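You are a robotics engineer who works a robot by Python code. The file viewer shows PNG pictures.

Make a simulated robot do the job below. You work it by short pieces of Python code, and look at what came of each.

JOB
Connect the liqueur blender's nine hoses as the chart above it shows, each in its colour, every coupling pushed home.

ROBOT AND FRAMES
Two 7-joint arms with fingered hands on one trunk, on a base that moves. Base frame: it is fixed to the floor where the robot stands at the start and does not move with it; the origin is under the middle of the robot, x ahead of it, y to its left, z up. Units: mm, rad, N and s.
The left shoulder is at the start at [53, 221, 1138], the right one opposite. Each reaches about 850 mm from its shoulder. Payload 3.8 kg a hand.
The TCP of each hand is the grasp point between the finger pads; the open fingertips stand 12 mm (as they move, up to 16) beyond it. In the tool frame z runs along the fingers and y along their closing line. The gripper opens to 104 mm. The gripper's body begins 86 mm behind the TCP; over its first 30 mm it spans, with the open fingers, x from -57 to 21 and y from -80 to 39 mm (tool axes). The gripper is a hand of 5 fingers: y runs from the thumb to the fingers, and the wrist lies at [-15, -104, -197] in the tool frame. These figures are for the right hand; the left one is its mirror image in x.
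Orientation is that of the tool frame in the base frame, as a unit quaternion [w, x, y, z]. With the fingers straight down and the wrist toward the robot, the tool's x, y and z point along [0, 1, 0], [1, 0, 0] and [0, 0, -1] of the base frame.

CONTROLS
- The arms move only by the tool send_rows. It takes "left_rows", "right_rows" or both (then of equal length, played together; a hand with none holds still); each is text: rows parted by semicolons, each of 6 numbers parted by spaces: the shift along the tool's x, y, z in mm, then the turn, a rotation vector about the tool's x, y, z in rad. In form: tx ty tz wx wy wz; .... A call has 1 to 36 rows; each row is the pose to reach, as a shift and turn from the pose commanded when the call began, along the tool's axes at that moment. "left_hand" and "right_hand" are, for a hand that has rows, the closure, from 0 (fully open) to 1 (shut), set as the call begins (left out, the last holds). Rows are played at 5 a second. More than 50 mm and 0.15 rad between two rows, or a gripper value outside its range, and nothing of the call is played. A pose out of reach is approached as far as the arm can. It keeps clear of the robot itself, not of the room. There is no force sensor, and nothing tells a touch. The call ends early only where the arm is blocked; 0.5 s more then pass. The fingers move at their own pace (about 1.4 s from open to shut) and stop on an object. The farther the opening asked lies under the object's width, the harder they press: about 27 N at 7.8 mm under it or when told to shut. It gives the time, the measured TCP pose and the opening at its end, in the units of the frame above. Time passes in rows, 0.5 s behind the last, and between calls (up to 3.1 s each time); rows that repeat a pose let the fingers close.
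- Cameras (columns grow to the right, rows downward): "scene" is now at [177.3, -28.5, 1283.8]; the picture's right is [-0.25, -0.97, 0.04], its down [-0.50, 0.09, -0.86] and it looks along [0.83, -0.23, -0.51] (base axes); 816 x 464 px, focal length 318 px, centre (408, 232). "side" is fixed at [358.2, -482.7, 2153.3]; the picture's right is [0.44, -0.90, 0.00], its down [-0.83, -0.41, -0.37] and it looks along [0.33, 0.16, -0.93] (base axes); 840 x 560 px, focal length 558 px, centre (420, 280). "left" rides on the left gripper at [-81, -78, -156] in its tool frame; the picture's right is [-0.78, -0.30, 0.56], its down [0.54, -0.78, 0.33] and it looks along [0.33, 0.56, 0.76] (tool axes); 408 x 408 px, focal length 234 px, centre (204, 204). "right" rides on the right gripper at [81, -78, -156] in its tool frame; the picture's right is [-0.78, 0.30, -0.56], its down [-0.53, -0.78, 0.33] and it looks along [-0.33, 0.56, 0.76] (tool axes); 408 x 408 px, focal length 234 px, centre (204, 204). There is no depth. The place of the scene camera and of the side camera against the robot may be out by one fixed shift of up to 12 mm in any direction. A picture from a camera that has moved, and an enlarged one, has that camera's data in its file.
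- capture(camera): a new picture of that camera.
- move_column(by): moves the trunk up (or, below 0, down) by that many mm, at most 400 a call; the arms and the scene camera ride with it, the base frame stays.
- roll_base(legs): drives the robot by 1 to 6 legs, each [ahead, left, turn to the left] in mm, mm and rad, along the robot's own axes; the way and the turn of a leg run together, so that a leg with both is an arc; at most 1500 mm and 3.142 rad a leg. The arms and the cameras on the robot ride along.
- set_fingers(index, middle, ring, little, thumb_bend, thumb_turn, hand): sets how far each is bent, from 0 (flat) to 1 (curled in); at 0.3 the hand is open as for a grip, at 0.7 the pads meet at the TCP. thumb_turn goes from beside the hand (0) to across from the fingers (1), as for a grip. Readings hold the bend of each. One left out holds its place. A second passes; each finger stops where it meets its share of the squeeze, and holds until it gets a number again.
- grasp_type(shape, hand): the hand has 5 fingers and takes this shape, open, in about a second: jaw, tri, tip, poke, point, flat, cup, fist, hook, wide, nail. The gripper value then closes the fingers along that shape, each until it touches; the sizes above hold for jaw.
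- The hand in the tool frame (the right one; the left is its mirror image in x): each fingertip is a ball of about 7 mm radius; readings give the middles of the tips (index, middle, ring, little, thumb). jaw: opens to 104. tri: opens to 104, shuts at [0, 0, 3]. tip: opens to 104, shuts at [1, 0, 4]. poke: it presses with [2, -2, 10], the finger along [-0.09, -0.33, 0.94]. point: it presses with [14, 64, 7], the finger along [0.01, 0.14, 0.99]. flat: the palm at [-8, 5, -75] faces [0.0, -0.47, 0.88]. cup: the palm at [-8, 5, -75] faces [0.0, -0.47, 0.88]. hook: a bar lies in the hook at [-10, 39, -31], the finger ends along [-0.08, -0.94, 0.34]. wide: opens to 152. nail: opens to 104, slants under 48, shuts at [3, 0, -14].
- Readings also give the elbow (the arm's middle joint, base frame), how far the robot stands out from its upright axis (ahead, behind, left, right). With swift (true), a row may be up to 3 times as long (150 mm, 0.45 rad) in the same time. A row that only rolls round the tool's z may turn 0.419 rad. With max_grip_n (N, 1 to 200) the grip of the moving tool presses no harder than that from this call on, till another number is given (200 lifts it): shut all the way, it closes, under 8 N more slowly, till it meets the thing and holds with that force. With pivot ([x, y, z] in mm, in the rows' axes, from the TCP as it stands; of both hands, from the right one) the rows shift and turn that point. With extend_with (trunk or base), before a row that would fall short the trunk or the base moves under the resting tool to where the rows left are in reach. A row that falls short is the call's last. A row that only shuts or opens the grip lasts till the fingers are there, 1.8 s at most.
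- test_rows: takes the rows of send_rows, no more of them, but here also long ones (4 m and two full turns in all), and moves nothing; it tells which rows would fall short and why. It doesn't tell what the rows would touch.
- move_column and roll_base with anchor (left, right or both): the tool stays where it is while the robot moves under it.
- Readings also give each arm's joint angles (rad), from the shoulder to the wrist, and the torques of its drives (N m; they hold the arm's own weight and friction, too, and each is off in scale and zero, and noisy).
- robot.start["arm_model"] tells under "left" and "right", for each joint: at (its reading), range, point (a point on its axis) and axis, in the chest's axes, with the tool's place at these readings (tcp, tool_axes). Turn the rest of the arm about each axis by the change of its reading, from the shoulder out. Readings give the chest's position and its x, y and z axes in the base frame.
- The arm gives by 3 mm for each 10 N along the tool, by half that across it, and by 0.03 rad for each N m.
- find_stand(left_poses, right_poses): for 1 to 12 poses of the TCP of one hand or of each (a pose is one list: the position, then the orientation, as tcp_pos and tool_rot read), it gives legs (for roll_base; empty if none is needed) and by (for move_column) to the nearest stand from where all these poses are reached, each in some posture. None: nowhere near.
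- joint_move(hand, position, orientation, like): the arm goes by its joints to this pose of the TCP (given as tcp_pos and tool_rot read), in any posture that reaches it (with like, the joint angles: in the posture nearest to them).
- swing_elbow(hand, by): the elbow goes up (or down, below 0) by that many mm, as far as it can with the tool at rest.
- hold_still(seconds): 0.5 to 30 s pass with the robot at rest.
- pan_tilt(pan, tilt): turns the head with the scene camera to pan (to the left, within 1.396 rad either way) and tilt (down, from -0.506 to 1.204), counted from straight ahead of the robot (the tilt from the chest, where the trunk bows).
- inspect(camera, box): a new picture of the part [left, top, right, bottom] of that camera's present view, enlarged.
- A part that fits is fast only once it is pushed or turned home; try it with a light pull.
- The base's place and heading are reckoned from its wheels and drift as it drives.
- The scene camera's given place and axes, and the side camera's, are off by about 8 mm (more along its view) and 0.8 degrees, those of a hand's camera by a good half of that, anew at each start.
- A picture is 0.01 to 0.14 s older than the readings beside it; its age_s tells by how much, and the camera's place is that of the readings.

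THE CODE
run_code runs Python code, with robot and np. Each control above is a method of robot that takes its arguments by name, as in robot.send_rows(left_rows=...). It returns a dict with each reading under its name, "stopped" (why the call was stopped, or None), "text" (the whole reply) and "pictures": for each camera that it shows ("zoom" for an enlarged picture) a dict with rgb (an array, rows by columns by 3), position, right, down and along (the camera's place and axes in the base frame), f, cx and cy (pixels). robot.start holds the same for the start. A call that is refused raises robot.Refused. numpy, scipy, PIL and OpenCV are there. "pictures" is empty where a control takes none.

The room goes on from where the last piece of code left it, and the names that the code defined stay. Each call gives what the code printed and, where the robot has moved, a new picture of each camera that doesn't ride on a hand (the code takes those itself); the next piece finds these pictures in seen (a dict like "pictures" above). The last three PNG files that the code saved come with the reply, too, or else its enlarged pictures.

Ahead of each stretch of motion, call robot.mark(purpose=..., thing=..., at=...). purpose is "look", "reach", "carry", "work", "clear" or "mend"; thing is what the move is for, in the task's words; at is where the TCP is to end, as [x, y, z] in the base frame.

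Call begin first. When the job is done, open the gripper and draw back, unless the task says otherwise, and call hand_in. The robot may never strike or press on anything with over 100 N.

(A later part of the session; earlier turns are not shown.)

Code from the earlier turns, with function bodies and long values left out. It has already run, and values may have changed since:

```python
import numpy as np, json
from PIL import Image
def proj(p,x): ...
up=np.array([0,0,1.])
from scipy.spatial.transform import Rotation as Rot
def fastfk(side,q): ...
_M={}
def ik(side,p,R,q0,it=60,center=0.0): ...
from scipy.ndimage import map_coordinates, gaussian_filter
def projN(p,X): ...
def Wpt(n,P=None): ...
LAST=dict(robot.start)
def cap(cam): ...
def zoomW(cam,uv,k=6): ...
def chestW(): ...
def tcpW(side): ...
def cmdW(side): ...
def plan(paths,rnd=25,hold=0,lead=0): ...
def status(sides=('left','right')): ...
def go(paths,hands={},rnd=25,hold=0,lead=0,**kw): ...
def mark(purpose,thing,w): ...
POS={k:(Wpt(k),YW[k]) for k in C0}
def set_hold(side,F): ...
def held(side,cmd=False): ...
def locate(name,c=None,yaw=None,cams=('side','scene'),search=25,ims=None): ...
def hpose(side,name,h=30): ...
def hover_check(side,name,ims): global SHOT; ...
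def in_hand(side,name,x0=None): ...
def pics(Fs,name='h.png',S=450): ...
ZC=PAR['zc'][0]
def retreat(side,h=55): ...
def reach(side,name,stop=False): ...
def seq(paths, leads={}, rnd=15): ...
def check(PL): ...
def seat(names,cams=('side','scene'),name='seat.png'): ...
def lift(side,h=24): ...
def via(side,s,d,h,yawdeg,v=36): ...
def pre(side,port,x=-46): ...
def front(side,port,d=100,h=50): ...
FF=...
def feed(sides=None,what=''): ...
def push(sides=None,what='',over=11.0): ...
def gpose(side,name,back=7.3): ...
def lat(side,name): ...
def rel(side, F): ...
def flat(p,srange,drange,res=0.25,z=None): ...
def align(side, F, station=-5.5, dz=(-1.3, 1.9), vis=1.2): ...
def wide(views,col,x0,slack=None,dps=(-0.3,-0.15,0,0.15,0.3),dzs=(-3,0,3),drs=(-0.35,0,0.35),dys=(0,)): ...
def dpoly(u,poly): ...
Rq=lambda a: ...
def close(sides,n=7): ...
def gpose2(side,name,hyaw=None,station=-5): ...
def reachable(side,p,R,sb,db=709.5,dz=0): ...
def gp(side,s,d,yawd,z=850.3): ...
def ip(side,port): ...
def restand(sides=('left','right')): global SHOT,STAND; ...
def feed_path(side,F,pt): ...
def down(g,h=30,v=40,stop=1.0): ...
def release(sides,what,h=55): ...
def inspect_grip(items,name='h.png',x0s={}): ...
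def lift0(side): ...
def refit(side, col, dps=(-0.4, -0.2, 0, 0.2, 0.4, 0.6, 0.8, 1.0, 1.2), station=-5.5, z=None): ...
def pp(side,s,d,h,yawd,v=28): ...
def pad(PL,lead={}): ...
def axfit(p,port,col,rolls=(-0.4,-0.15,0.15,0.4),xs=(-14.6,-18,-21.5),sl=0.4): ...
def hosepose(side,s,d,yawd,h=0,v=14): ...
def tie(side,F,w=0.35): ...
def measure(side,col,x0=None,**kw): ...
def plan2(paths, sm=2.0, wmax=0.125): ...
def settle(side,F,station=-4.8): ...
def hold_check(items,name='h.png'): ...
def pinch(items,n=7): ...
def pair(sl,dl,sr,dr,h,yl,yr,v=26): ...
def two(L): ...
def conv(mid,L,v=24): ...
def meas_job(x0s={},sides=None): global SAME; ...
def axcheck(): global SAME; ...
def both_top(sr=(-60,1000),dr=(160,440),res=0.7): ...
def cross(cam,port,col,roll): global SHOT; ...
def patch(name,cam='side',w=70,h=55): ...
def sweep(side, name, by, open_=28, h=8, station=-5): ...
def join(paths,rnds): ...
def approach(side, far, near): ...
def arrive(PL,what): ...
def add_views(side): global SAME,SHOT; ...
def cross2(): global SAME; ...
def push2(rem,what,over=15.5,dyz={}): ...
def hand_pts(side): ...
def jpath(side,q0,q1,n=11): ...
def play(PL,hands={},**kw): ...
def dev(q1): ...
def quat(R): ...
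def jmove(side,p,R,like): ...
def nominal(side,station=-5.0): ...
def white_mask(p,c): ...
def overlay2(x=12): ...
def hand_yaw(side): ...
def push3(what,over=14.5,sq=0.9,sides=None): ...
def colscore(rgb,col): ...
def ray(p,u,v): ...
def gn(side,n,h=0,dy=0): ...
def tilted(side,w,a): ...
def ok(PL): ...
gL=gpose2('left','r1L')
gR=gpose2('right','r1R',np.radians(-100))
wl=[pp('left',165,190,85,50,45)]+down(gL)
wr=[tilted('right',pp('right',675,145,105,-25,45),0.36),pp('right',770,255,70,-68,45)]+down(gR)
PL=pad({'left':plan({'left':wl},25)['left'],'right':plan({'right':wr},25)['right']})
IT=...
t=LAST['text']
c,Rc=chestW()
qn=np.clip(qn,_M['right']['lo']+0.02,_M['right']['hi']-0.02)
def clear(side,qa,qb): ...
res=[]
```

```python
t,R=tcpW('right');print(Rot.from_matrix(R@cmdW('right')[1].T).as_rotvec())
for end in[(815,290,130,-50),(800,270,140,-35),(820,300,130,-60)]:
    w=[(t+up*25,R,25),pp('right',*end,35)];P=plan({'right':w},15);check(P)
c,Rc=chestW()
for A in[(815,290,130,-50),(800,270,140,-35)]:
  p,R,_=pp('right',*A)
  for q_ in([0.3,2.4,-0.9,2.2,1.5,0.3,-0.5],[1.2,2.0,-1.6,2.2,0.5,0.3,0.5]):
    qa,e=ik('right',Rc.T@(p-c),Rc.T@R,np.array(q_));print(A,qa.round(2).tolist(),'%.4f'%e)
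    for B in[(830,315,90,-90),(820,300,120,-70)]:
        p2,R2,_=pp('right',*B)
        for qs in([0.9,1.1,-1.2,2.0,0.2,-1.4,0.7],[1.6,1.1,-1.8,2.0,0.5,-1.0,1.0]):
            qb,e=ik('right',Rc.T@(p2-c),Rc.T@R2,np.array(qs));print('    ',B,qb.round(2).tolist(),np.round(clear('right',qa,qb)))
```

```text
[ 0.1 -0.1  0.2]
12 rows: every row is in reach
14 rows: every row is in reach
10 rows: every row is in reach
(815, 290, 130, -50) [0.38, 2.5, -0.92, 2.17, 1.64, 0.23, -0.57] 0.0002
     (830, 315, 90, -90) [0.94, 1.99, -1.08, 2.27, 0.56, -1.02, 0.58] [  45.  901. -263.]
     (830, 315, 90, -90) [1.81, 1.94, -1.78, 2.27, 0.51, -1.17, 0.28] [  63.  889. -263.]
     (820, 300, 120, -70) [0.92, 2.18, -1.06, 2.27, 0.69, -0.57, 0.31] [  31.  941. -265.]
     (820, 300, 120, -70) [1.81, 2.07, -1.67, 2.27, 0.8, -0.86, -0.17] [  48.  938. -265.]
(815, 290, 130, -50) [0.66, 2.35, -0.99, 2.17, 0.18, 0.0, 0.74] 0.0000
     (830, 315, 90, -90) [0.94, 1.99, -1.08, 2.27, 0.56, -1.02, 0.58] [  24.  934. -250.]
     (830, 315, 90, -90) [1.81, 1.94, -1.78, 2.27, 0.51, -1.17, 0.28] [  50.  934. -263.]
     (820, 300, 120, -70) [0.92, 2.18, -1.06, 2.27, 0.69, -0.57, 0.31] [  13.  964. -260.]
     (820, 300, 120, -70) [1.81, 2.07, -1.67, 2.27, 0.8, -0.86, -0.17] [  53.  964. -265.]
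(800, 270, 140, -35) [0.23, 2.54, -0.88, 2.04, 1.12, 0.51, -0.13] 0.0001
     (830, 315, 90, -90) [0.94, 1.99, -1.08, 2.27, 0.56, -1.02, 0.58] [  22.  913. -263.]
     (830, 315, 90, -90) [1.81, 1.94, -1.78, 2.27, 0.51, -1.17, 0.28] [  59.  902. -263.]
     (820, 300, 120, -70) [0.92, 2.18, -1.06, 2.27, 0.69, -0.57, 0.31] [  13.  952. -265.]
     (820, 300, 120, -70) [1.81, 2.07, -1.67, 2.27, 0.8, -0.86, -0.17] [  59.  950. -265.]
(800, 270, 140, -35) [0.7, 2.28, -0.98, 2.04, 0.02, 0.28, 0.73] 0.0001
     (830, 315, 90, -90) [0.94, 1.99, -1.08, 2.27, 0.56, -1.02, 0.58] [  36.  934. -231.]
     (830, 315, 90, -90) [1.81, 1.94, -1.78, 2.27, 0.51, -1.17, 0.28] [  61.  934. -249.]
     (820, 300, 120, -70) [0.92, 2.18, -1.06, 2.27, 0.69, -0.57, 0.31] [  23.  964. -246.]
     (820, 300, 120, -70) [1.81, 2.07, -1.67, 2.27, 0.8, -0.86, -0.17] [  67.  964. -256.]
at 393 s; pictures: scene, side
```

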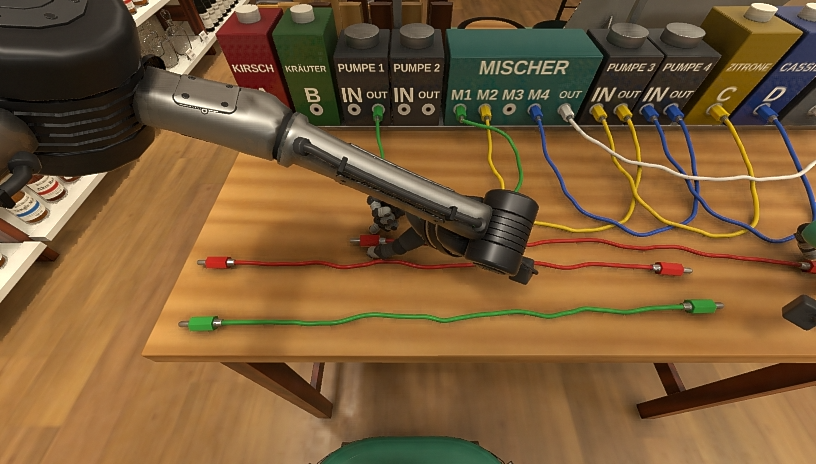

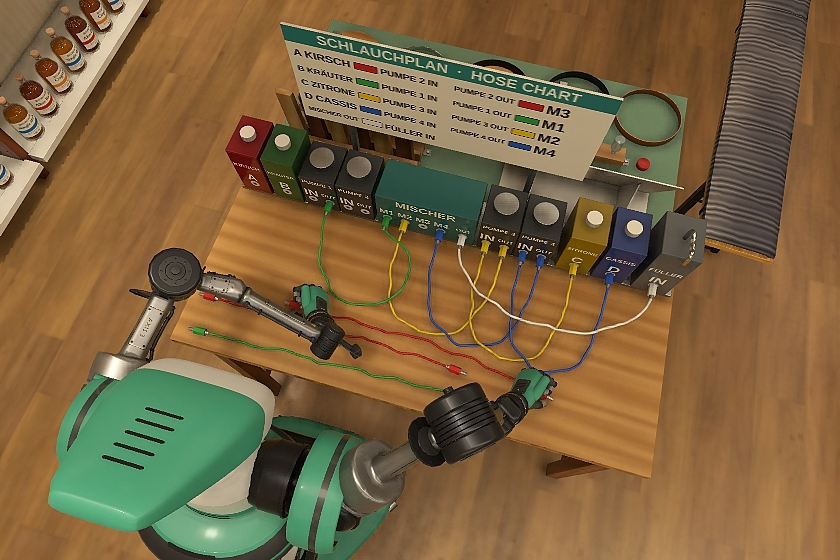

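```python
t,R=tcpW('right');w=[(t+up*25,R,25),pp('right',815,290,130,-50,35)]
mark('mend','right arm posture',w[-1][0]);go({'right':w},rnd=15);status(['left']);print(chestW()[0])
c,Rc=chestW();qa=np.array(LAST['right_joint angles']);p2,R2,_=pp('right',832,318,80,-92)
for qs in([0.9,1.1,-1.2,2.0,0.2,-1.4,0.7],[1.2,1.6,-1.4,2.2,0.5,-1.0,0.5],[0.9,2.0,-1.1,2.27,0.56,-1.0,0.6]):
    qb,e=ik('right',Rc.T@(p2-c),Rc.T@R2,np.array(qs));print(qb.round(2).tolist(),e,np.round(clear('right',qa,qb)))
```

```text
rows 12 clock 395.8
right W [-292.2 -816.8  980.8] err [-1.1 -4.  -0.2] mrad [ 0.6 -0.3  0.3] w 28.4 q [0.18, 2.29, -0.88, 2.09, 2.08, 0.29, -1.09] elb [-670. -728. 1373.]
left W [-276.2 -217.2  851.9] err [-0.7 -1.3  0.6] mrad [-0.3  0.1  2.4] w 26.9 q [1.52, 0.06, -2.01, 1.62, 0.77, -1.9, 1.34] elb [-388.  -57. 1148.]
[-715.3 -272.8 1202.2]
[0.79, 1.79, -1.18, 2.14, 0.34, -1.06, 0.73] 1.2931699903063344e-05 [  81.  877. -265.]
[1.13, 1.77, -1.48, 2.14, 0.33, -1.09, 0.66] 1.8014402674653794e-05 [  83.  874. -265.]
[0.82, 1.79, -1.2, 2.14, 0.34, -1.07, 0.72] 7.765668155638896e-06 [  81.  876. -265.]
at 396 s; pictures: scene, side
```

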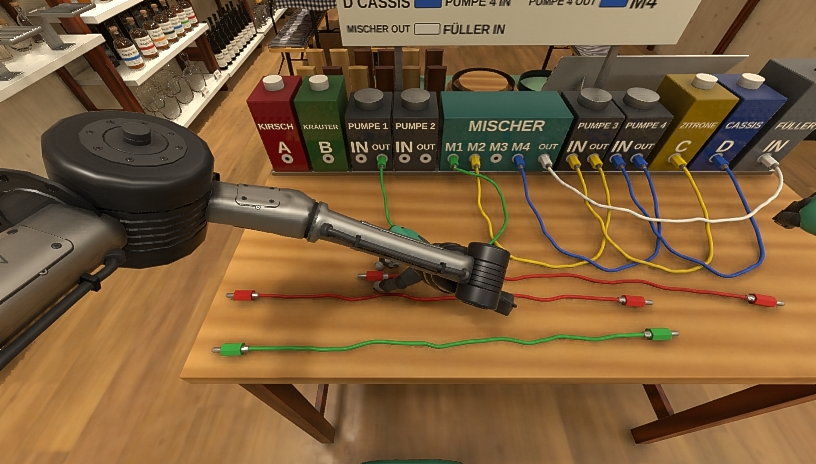

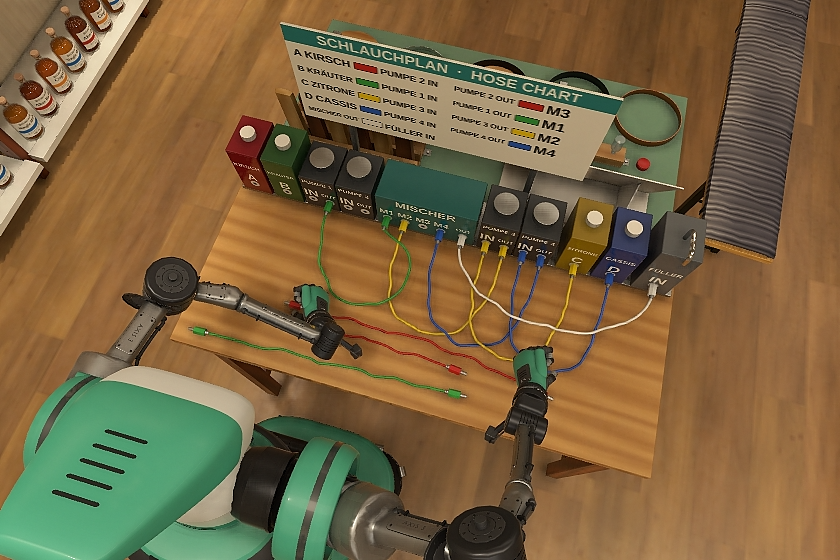

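```python
p2,R2,_=pp('right',828,312,125,-78);C_=[]
for qs in([0.8,1.8,-1.2,2.1,0.3,-1.0,0.7],[0.2,1.7,-0.7,2.1,0.3,-1.0,0.7],[-0.3,1.6,-0.3,2.1,0.3,-1.0,0.7],[0.5,1.3,-0.8,2.1,0.3,-1.0,0.3]):
    qb,e=ik('right',Rc.T@(p2-c),Rc.T@R2,np.array(qs));print(qb.round(2).tolist(),'%.4f'%e,np.round(clear('right',qa,qb)),'elbow',(c+Rc@fastfk('right',qb)[2][3]).round());C_.append(qb)
for qs in([1.6,1.7,-1.8,2.1,0.5,-1.0,0.3],[1.2,1.4,-1.5,2.1,0.9,-1.2,0.0],[1.0,1.0,-1.3,2.1,0.9,-1.5,-0.3]):
    qb,e=ik('right',Rc.T@(p2-c),Rc.T@R2,np.array(qs));print(qb.round(2).tolist(),'%.4f'%e,np.round(clear('right',qa,qb)),'elbow',(c+Rc@fastfk('right',qb)[2][3]).round());C_.append(qb)
```

```text
[0.82, 1.98, -1.15, 2.21, 0.42, -0.77, 0.56] 0.0000 [  73.  921. -269.] elbow [-723. -773. 1274.]
[0.31, 2.14, -0.81, 2.21, 0.3, -0.67, 0.93] 0.0001 [  79.  917. -269.] elbow [-682. -751. 1340.]
[0.11, 2.27, -0.71, 2.21, 0.2, -0.63, 1.18] 0.0001 [  80.  917. -269.] elbow [-652. -729. 1372.]
[0.42, 2.09, -0.88, 2.21, 0.34, -0.7, 0.82] 0.0000 [  78.  918. -269.] elbow [-694. -758. 1324.]
[1.61, 1.95, -1.77, 2.21, 0.47, -0.88, 0.23] 0.0008 [  67.  923. -269.] elbow [-751. -777. 1197.]
[1.27, 1.94, -1.5, 2.21, 0.46, -0.83, 0.36] 0.0000 [  68.  922. -269.] elbow [-741. -777. 1230.]
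[0.99, 1.96, -1.28, 2.21, 0.44, -0.79, 0.48] 0.0001 [  71.  921. -269.] elbow [-731. -775. 1257.]
at 396 s; pictures: none, as the robot has not moved
```

```python
mark('mend','right arm posture',p2);jmove('right',p2,R2,C_[5])
locate('r1R',cams=('side',));gR=gpose2('right','r1R',np.radians(-100));PLr=plan({'right':down(gR)},20)
if check(PLr) and LAST['right_joint angles'][5]<-0.5:
    mark('reach','red hose coupling',gR[0]);play(PLr);status(['left']);inspect_grip(IT)
```

```text
right W [-311.4 -826.3  975.7] err [ 0.5 -0.8 -0.3] mrad [2.1 5.1 0.9] w 28.4 q [1.18, 1.94, -1.43, 2.21, 0.47, -0.82, 0.38] elb [-736. -778. 1237.]
r1R side [-323.1 -835.9  848.9] -102.5 [93]
9 rows: every row is in reach
rows 9 clock 401.0
right W [-321.8 -828.4  851.5] err [-0.7  0.4  0.5] mrad [-2.3 -1.4  0.6] w 28.4 q [1.06, 1.58, -1.59, 1.99, 0.21, -1.2, 0.9] elb [-648. -783. 1179.]
left W [-276.1 -217.4  852.2] err [-0.6 -1.5  0.9] mrad [-0.3  0.1  2.4] w 30.6 q [1.52, 0.06, -2.01, 1.62, 0.77, -1.9, 1.34] elb [-388.  -54. 1143.]
c [-276.1 -209.6  849. ] ypr [89.6 -0.2  1.6] sd [0.2 0.6 0.1] [0.3 0.2 0.5] shift [] good [106]
   in tool [2.9 0.1 7.9]
left index [ -5.1 -20.8  -0.4] thumb [-6.4 22.2  1.9] roll vs line -1
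c [-323.8 -837.4  849. ] ypr [-102.3   -0.1    0.6] sd [0.1 0.5 0.1] [0.3 0.2 0.5] shift [] good [104]
   in tool [-4.4 -0.3  8.5]
right index [-7.5 20.8 -1.1] thumb [ -5.6 -21.6   1.7] roll vs line 4
at 401 s; pictures: scene, side, h.png
```

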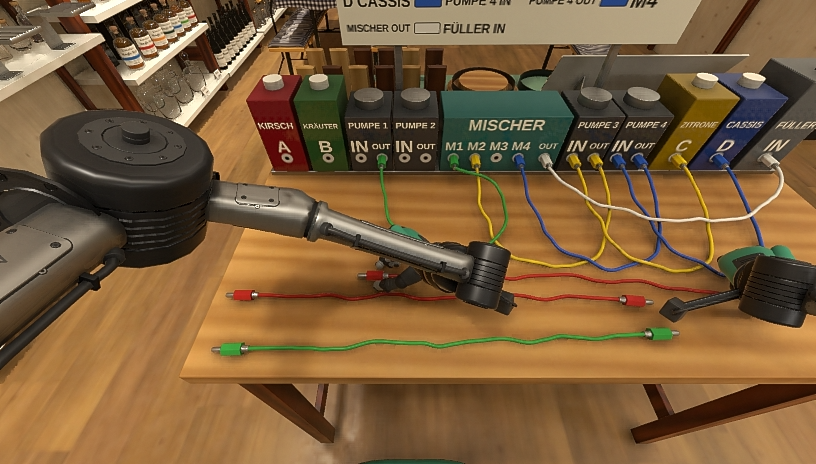

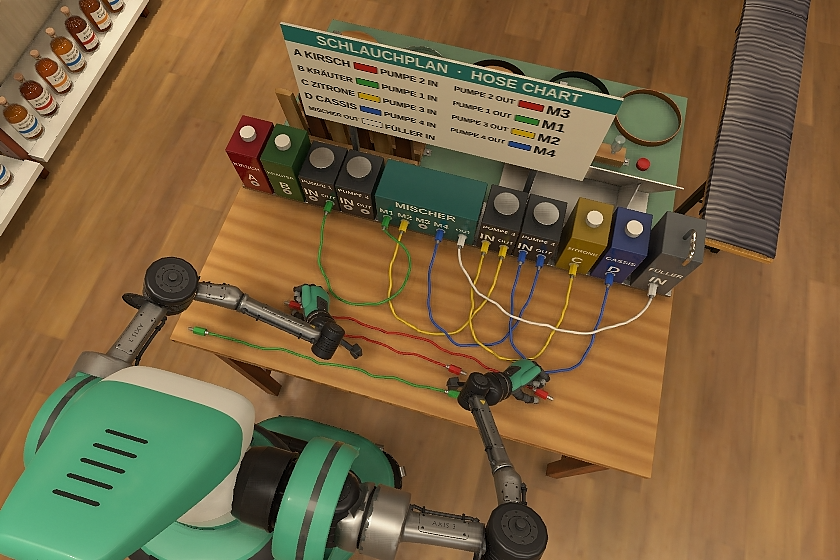

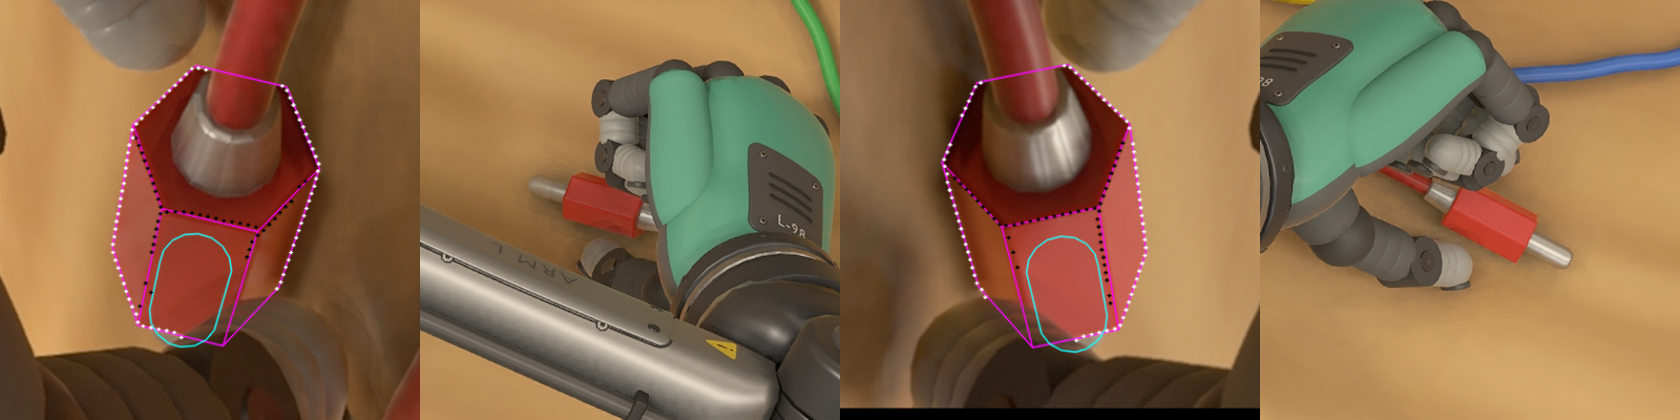

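```python
pinch(IT)
X=np.array([-70,-440,880.]);z1=zoomW('scene',proj(cap('scene'),X),5);z2=zoomW('side',proj(cap('side'),X),6)
# height of the green hose: the plane at which both views agree
ims=[np.hstack([flat(z,(380,520),(20,170),0.4,z=zz) for z in(z1,z2)]) for zz in(875,885)]
Image.fromarray(np.hstack(ims)).save('h2.png')
```

```text
left trim [ 0.5  0.5 -1.4]
right trim [ 0.1 -0.9 -1.1]
rows 7 clock 402.9
left W [-275.8 -218.   851.3] err [-0.8 -2.7  1.4] mrad [-0.3  0.1  2.4] w 17.6 q [1.52, 0.06, -2.01, 1.62, 0.77, -1.9, 1.34] elb [-390.  -56. 1144.]
right W [-321.6 -829.   851.4] err [-0.6  0.8  1.5] mrad [-2.5 -2.5 -2. ] w 16.3 q [1.06, 1.58, -1.59, 1.99, 0.21, -1.19, 0.9] elb [-648. -783. 1179.]
left [-0.4, 15.9, 4.1] [0.5, -13.9, 2.9]
right [0.7, 13.4, 3.9] [-0.3, -15.2, 1.7]
c [-274.2 -209.4  849.9] ypr [90.1 -0.  -0.8] sd [0.3 0.6 0.2] [0.5 0.2 0.6] shift [] good [87]
left index [ -6.  -14.2  -2.3] thumb [-6.  15.5  0.4] roll vs line -6
c [-323.5 -837.   850. ] ypr [-100.7    0.4    6.4] sd [0.2 0.6 0.2] [0.5 0.2 0.5] shift [] good [80]
right index [-6.  13.7 -2.2] thumb [ -6.6 -14.8   1.2] roll vs line 13
at 403 s; pictures: scene, side, h.png, h2.png
```

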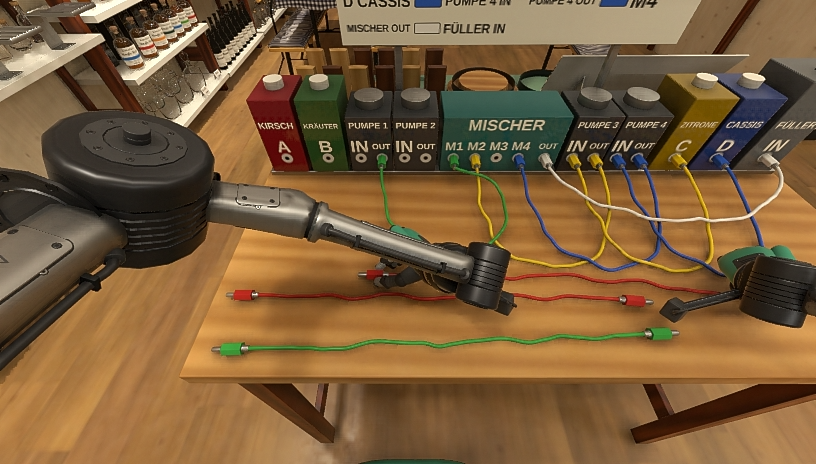

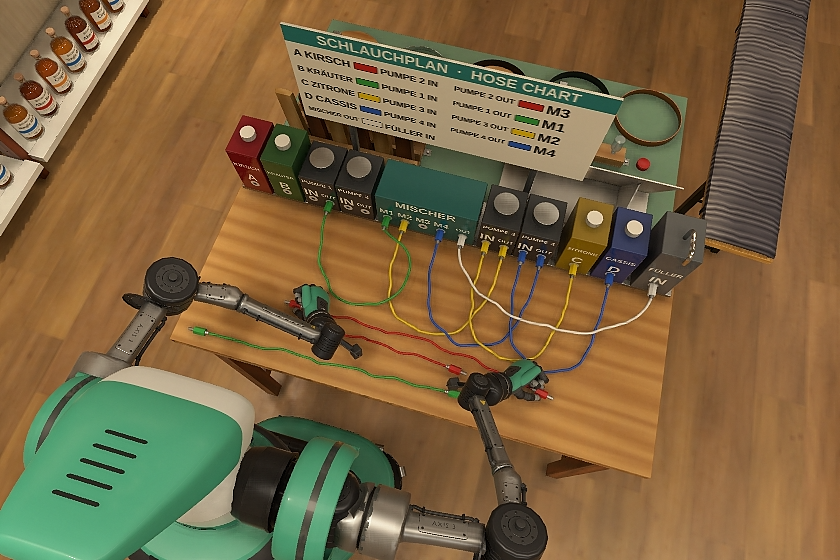

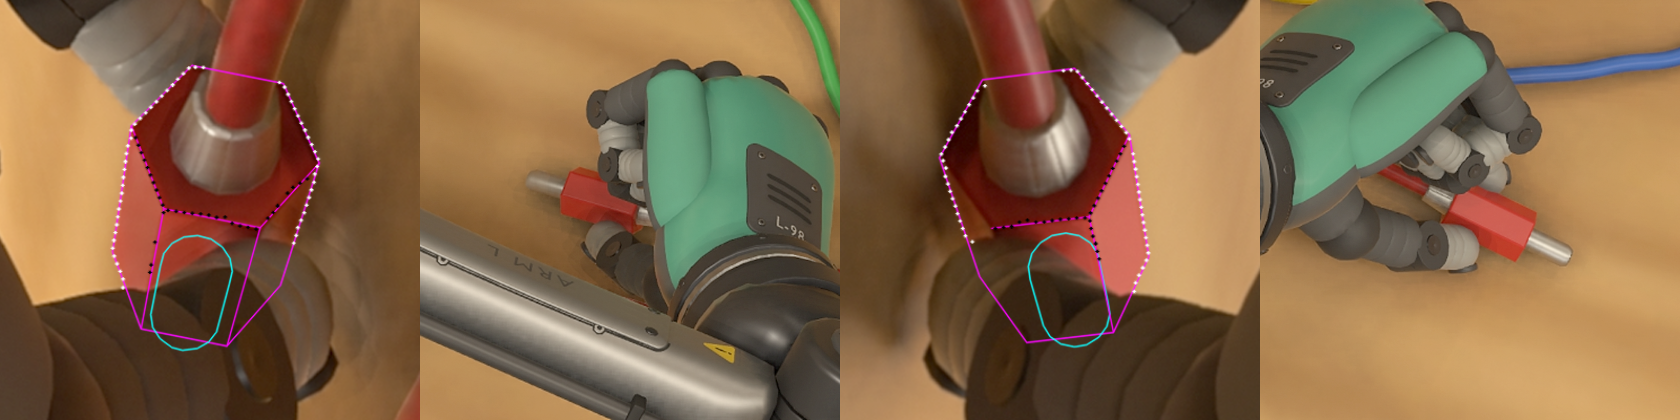

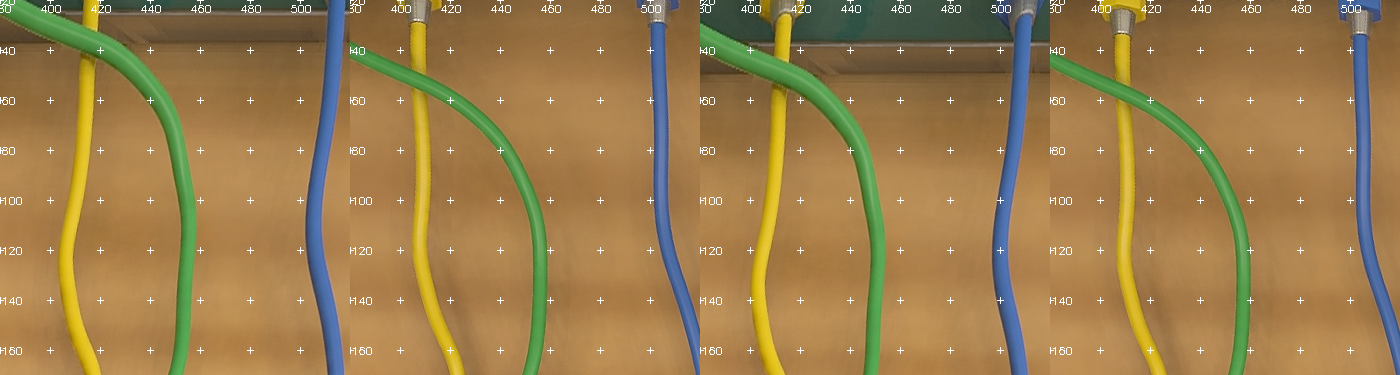

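```python
def hose3d(col,box,views,zs=np.arange(845,925,1.5)):
    S=[gaussian_filter(colscore(p['rgb'],col),1.5) for p in views]
    G=np.stack(np.meshgrid(-np.arange(*box[1],2.),-np.arange(*box[0],2.),zs,indexing='ij'),-1).reshape(-1,3);w=np.ones(len(G))
    for p,sc in zip(views,S): u=projN(p,G)-.5;w*=map_coordinates(sc,[u[:,1],u[:,0]],order=1)
    return G[w>0.8]
zl=cap('left');P3=hose3d('g',((375,470),(40,190)),[z1,z2])
for s0 in range(380,460,12): m=(np.abs(-P3[:,1]-s0)<2)&(-P3[:,0]<100);print('s',s0,P3[m].mean(0) if m.any() else None,P3[m][:,2].std() if m.any() else '')
for d0 in range(90,190,15): m=(np.abs(-P3[:,0]-d0)<2);print('d',d0,P3[m].mean(0) if m.any() else None,P3[m][:,2].std() if m.any() else '')
```

```text
s 380 [ -46.5 -380.1  893.8] 2.870360706990551
s 392 [ -52.5 -392.1  893.8] 2.870360706990551
s 404 [ -57.9 -403.9  894. ] 2.990830713927988
s 416 [ -63.4 -416.   894.3] 2.6391745578757724
s 428 [ -70.4 -428.   893. ] 2.4944939366532846
s 440 [ -80.4 -440.   889.4] 2.5875594657745875
s 452 [ -95.9 -451.6  878.3] 2.7766886753829643
d 90 [ -90.  -446.9  884.7] 3.642311901273581
d 105 [-104.9 -453.7  877.4] 3.624913792078371
d 120 [-120.  -455.9  873. ] 4.166341133116682
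d 135 [-135.  -455.6  871. ] 3.310347413792093
d 150 [-150.  -454.3  870.1] 3.649154221269943
d 165 [-165.  -451.8  868.8] 5.608921464952063
d 180 [-180.  -445.6  868.3] 5.533028104031281
at 403 s; pictures: none, as the robot has not moved
```

```python
JOB={'left':('2O','r'),'right':('M3','r')}
W_=[(lift0('left'),lift0('right')),pair(210,276,834,318,38,88,-95,16),pair(200,270,824,296,74,84,-86,22)]
PL=plan2(two(W_))
if check(PL):
    mark('carry','red hose',pre('left','2O')[0]);play(PL);hold_check(IT)
```

```text
span 625; span 625; 7 rows: every row is in reach
rows 7 clock 405.3
left W [-274.5 -210.8  925.2] err [-2.  -2.4  0.9] mrad [ 4.4 -2.4  5.2] w 18.6 q [1.67, 0.16, -1.94, 1.83, 0.81, -1.93, 1.25] elb [-383.  -28. 1189.]
right W [-296.1 -816.2  924.9] err [ 0.1 -0.4  0.5] mrad [-1.  -1.  -3.5] w 15.5 q [1.11, 1.74, -1.47, 2.13, 0.3, -1.0, 0.61] elb [-685. -787. 1213.]
c [-270.3 -202.2  922.5] ypr [83.9  6.3 -3.7] sd [0.4 0.6 0.2] [0.4 0.2 0.7] shift [] good [70]
left index [ -6.3 -12.5  -0.4] thumb [-7.2 17.5  2.8] roll vs line -10
c [-293.3 -828.3  920.7] ypr [-84.2   4.6  11. ] sd [0.4 0.7 0.2] [0.5 0.4 0.5] shift [] good [68]
right index [-8.9 12.2  1.5] thumb [-11.2 -17.8   2.6] roll vs line 13
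at 405 s; pictures: scene, side, h.png
```

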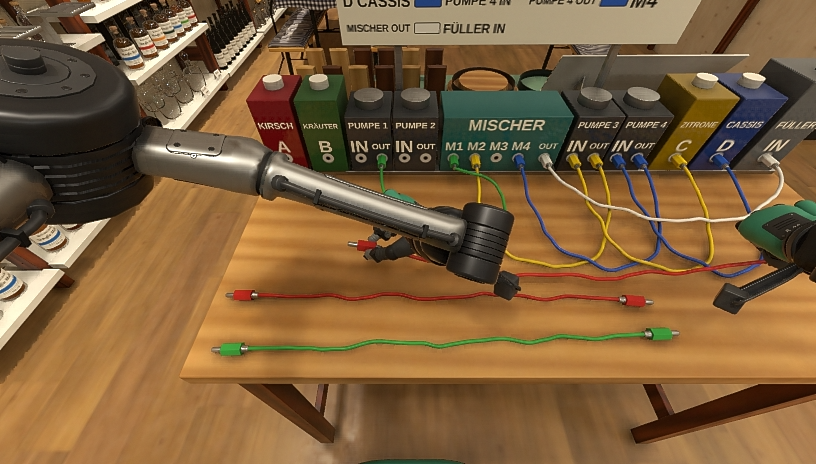

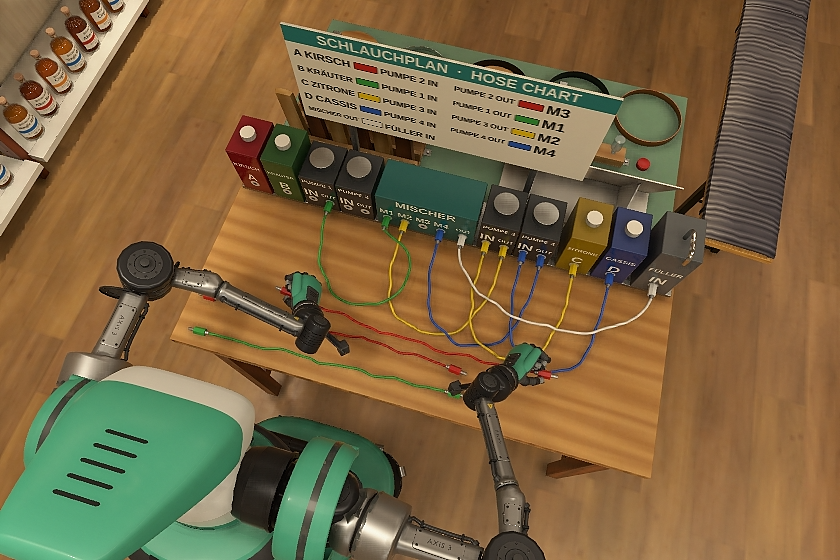

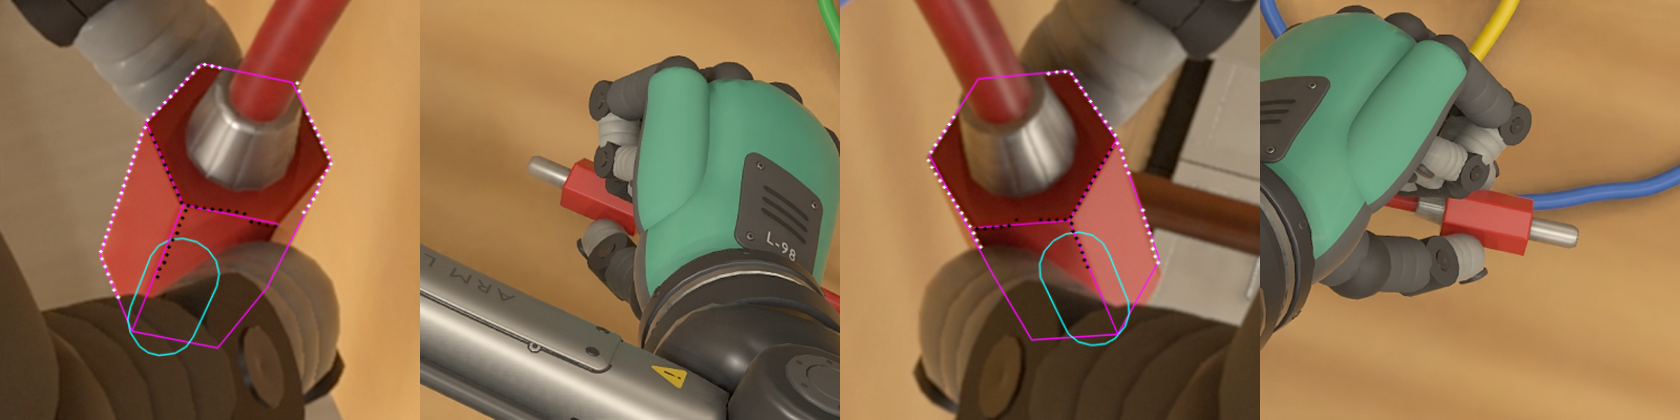

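```python
for s in JOB: nominal(s,-6)
print(held('left'),held('right'))
sl,sr=-Wpt('2O')[1],-Wpt('M3')[1];mid=(sl+sr)/2
W_=[pair(130,220,752,232,90,78,-78,34),pair(mid-311,160,mid+311,160,88,74,-74,34)]+conv(mid,[(278,124,68,62),(228,96,61,46),(165,76,58,26),(105,66,56,8),(mid-sl,58,47,0)])+[(pre('left','2O'),pre('right','M3'))]
arrive(plan2(two(W_)),'red hose')
```

```text
[-272.9 -202.8  923.5    1.5   -0.     0. ] [-296.7 -824.5  922.5   -1.5   -0.     0. ]
span 622; span 622; span 556; span 456; span 330; span 210; span 154; 19 rows: every row is in reach
rows 19 clock 409.6
left W [ -54.8 -304.3  892. ] err [-0.7 -2.2  0.6] mrad [3.2 0.2 7.2] w 16.0 q [1.78, 0.21, -2.27, 1.27, 0.52, -0.1, 0.38] elb [-387.  -11. 1216.]
right W [ -54.8 -455.5  892.7] err [-0.5  0.2  0.6] mrad [ 3.   2.9 -3.1] w 11.4 q [1.4, 0.87, -1.65, 1.4, 1.96, -0.35, -1.71] elb [-469. -696. 1142.]
left [0.4, 14.8, 4.3] [0.4, -14.2, 3.1]
right [1.3, 13.7, 5.2] [-0.3, -15.7, 3.1]
left 2 c [ -46.5 -303.5  889.2] ypr [  0.4  13.  -15.8] sd [0.8 0.4 0.2] [0.3 0.3 0.5] shift [] good [75]
   tied by [ 1.  -0.4 -0.3] left index [ -5.8 -15.    1.1] thumb [-6.2 14.   3.4] roll vs line -20
   with side c [ -46.9 -303.2  889.5] ypr [  0.9  13.5 -15.9] sd [0.3 0.2 0.1] [0.3 0.3 0.5] shift [-0.1 -0.2] good [73, 13]
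   2O centre-port [-45.5  -1.1  -1.8] nose [-20.2  -0.9   4.1] on axis [-49.2   0.5  -0.7]
right 2 c [ -46.2 -454.5  891.1] ypr [ 0.4  9.7 11.8] sd [0.6 0.3 0.2] [0.4 0.3 0.5] shift [] good [75]
   tied by [-2.7 -1.1  0.7] right index [-3.6 13.6 -3.6] thumb [ -3.7 -15.6   0.3] roll vs line 19
   with side c [ -46.2 -454.5  891.1] ypr [ 0.5  9.7 12.4] sd [0.3 0.1 0.1] [0.2 0.3 0.5] shift [-0.3  0.1] good [74, 62]
   M3 centre-port [-46.2   2.5   0.4] nose [-20.5   2.7   4.8] on axis [-50.    0.9   1.4]
at 410 s; pictures: scene, side, side_left.png, side_right.png, h.png
```

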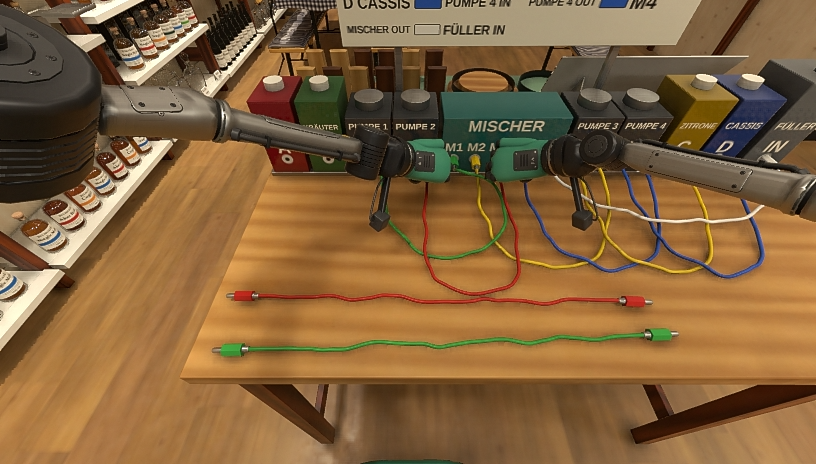

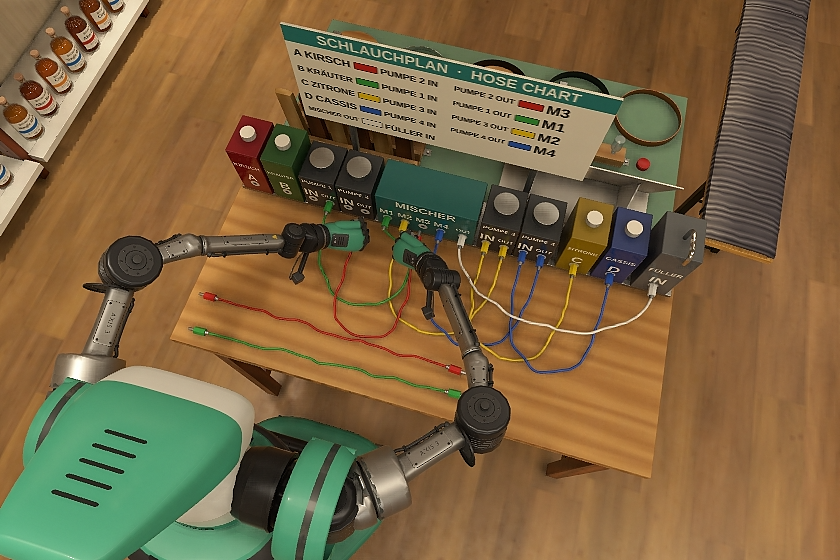

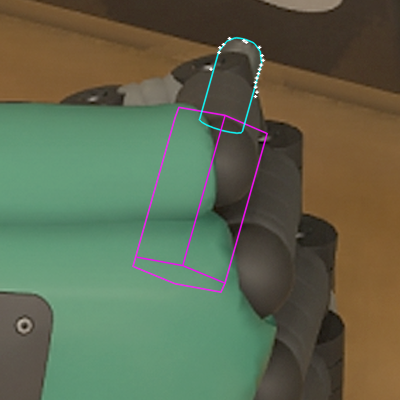

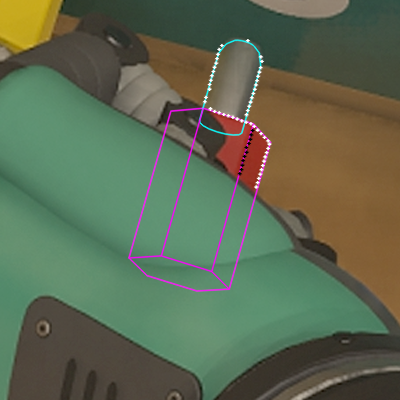

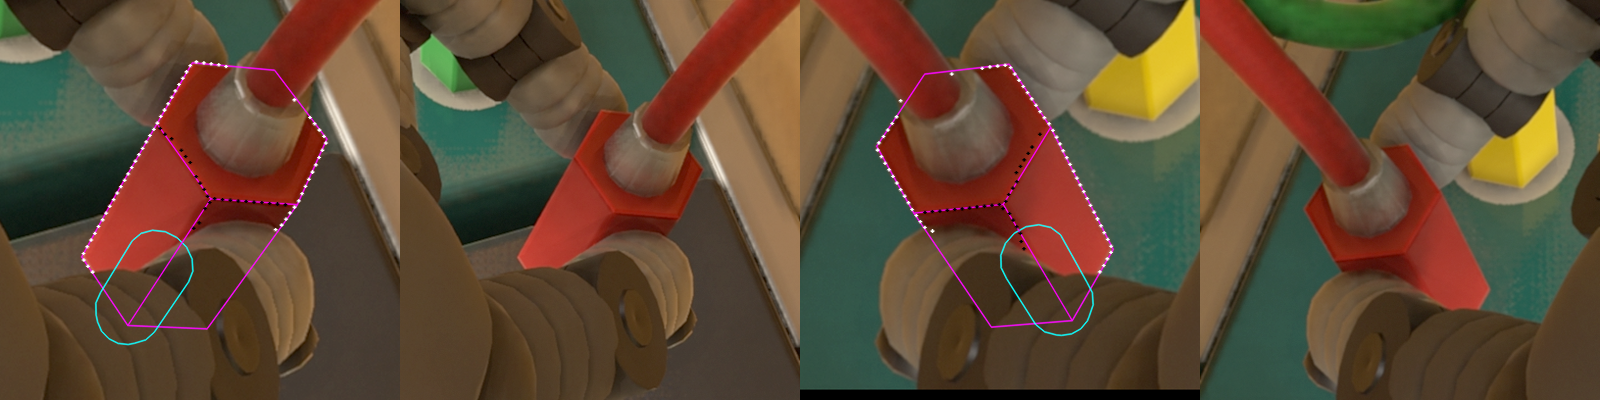

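```python
FF['left']['c']=np.array([-46.6,-303.3,889.4]);set_hold('left',FF['left'])
feed(what='red hose couplings into PUMPE 2 OUT and M3');overlay2()
```

```text
rows 7 clock 411.5
left W [ -32.4 -304.1  893.9] err [-1.9 -2.5  1.2] mrad [3.6 0.4 2.6] w 14.0 q [1.79, 0.13, -2.36, 1.13, 0.57, 0.01, 0.41] elb [-385.  -34. 1217.]
right W [ -33.  -457.7  890.8] err [-1.9  0.4 -0.9] mrad [ 2.   5.4 -1.5] w 12.0 q [1.36, 0.8, -1.58, 1.28, 2.01, -0.4, -1.79] elb [-457. -679. 1134.]
left [-0.9, 13.0, 4.0] [-1.0, -12.4, 3.0]
right [1.4, 10.9, 3.9] [0.8, -16.3, 3.2]
left 1 c [ -25.8 -303.4  889.4] ypr [  1.1   1.9 -17.2] sd [0.6 0.3 0.2] [0.4 0.3 0.5] shift [] good [75]
   tied by [ 0.8 -0.3 -0.2] left index [ -5.3 -13.    0.9] thumb [-5.4 12.3  2.7] roll vs line -21
   2O centre-port [-25.   -0.9  -1.5] nose [ 0.9 -0.4 -0.6] on axis [-28.1   0.4  -0.6]
right 2 c [ -25.6 -459.5  889.1] ypr [ 2.8  3.2 15.5] sd [0.6 0.3 0.2] [0.4 0.2 0.5] shift [] good [75]
   tied by [-1.9 -0.7  0.5] right index [-3.1 13.4 -2.8] thumb [ -4.6 -13.7  -0.6] roll vs line 20
   M3 centre-port [-27.4  -3.2  -1.1] nose [-1.5 -2.   0.4] on axis [-23.1  -1.5  -2.3]
at 411 s; pictures: scene, side, h.png, h2.png
```

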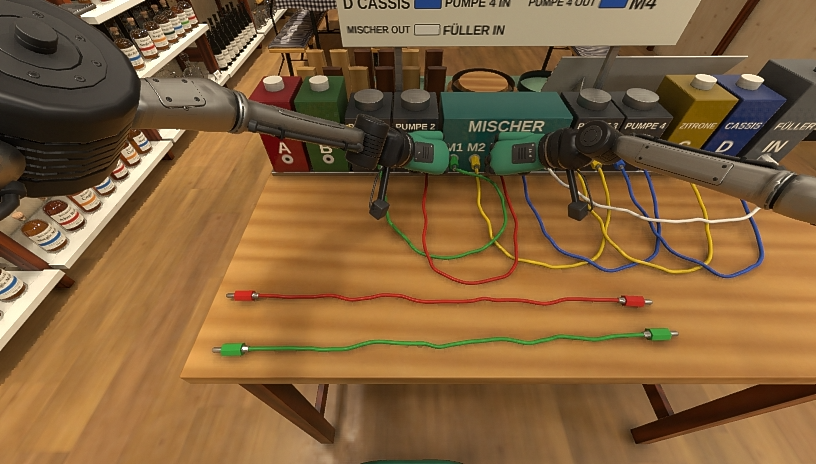

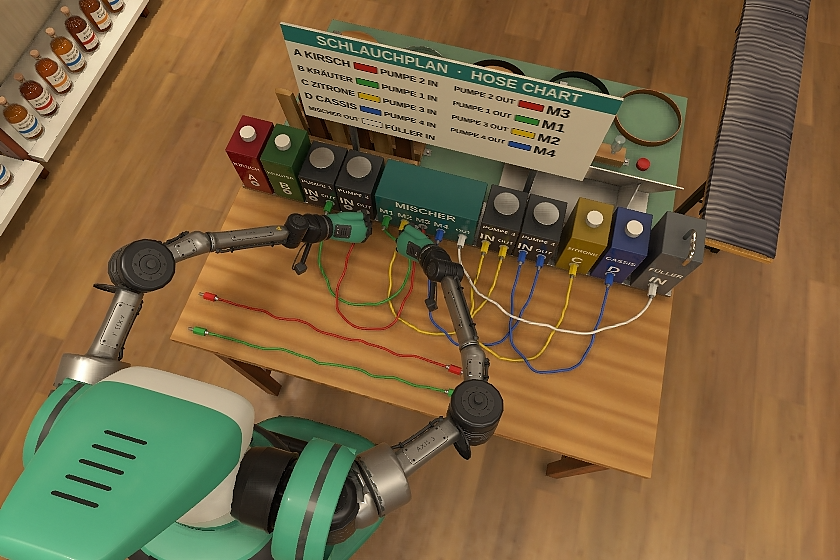

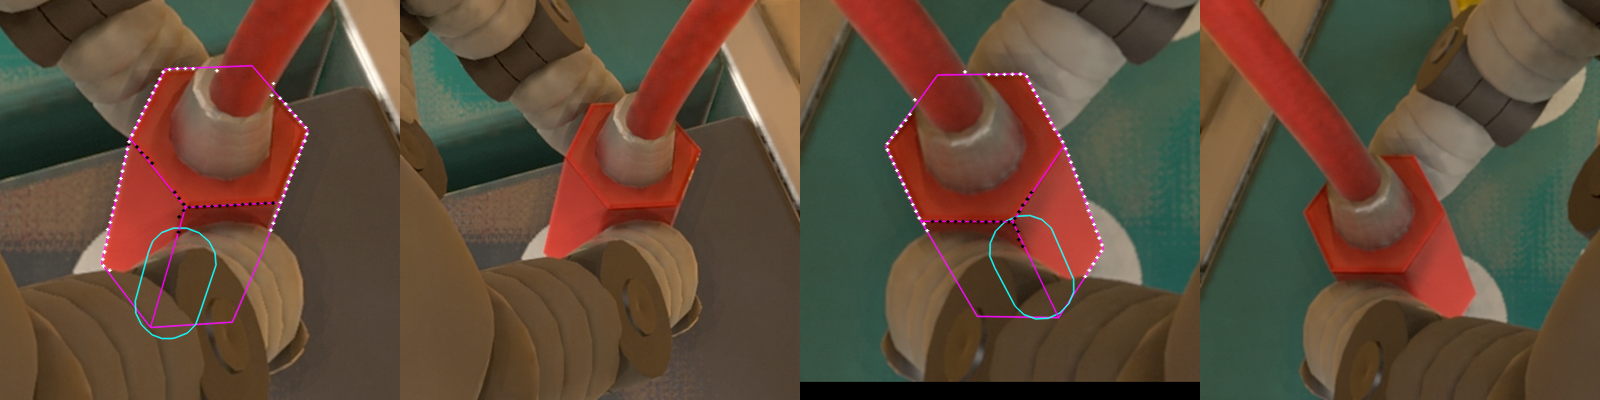

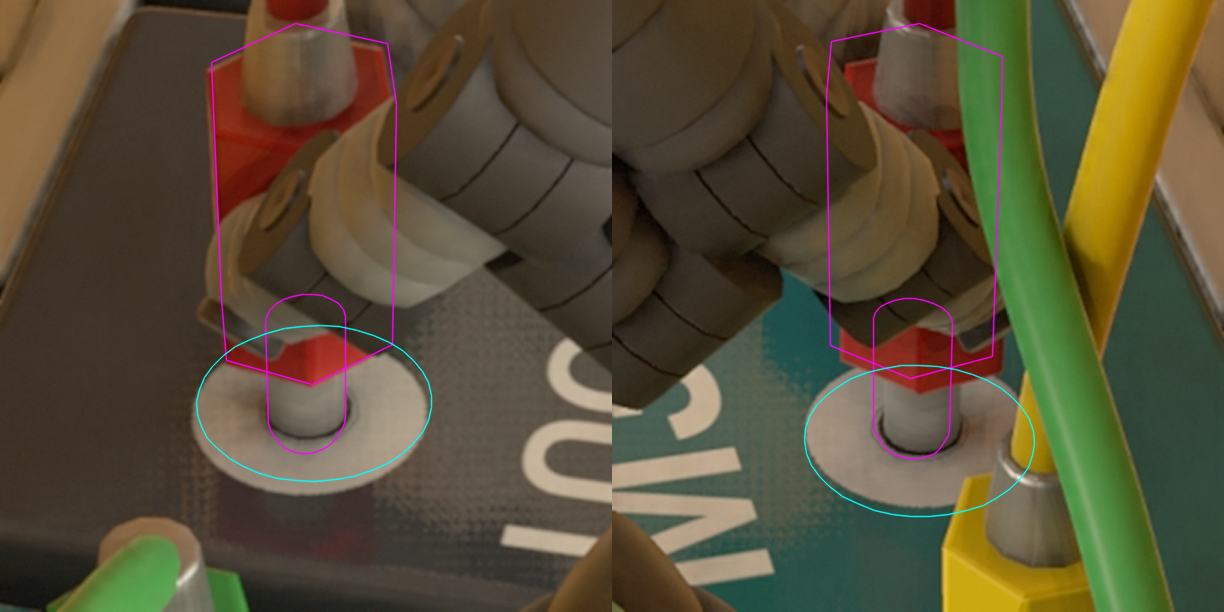

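```python
FF['left']['c']=Wpt('2O')+[-26.3,-0.3,-1.1];FF['right']['c']=Wpt('M3')+[-25.4,-2.0,-1.6]
push3('red hose couplings home in PUMPE 2 OUT and M3',over=14.5);cross2()
```

```text
8 rows: every row is in reach
rows 8 clock 413.4
left W [ -17.3 -306.1  896.2] err [-12.1  -4.7   2.7] mrad [  3.5   5.1 -11.9] w 13.3 q [1.78, 0.04, -2.46, 0.98, 0.61, 0.12, 0.48] elb [-386.  -53. 1213.]
right W [ -18.3 -456.3  894.4] err [-11.5   0.5   1.5] mrad [-0.9  5.2  6.9] w 10.5 q [1.33, 0.73, -1.51, 1.15, 2.06, -0.48, -1.89] elb [-448. -665. 1125.]
left force [16.5 -0.2 -4.1] [-1.7, 11.4, 3.4] [-4.7, -12.0, 3.5]
right force [15.4  0.8  1.6] [1.1, 10.4, 3.4] [2.8, -15.0, 3.2]
rows 2 clock 414.2
left W [ -18.9 -304.2  895.7] err [-0.6 -2.8  2.2] mrad [ 4.2 -1.4 -5. ] w 12.6 q [1.79, 0.08, -2.41, 1.04, 0.59, 0.07, 0.44] elb [-385.  -42. 1215.]
right W [ -20.6 -454.6  894.3] err [-1.4  2.2  1.4] mrad [ 2.1 -1.4  4.2] w 10.0 q [1.34, 0.76, -1.52, 1.21, 2.03, -0.45, -1.85] elb [-451. -673. 1124.]
left 1 c [ -14.7 -302.8  890.8] ypr [  1.9   0.1 -26.5] sd [0.7 0.5 0.3] [0.9 0.5 0.6] shift [] good [69]
   tied by [ 1.5 -0.7 -0.4] left index [ -4.3 -13.5   2.1] thumb [-6.1 11.4  2.7] roll vs line -28
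   2O centre-port [-13.2  -0.6  -0.3] nose [12.8  0.2 -0.3] on axis [-14.5  -0.    0.1]
right 2 c [ -15.5 -458.7  890.9] ypr [-0.6  0.7 23.7] sd [0.8 0.6 0.3] [1.1 0.5 0.8] shift [] good [58]
   tied by [ 0.5  0.2 -0.1] right index [-4.1 14.1  0.1] thumb [ -5.  -11.3   0. ] roll vs line 24
   M3 centre-port [-15.   -1.5   0.1] nose [11.  -1.8  0.4] on axis [-12.3  -0.4  -0.7]
2O x [-13.5  -0.3  -0.6] sd 0.4035191080766276 [80] roll -27
M3 x [-12.5  -0.1  -0.5] sd 0.42075510262547067 [54] roll 24
at 414 s; pictures: scene, side, h.png
```

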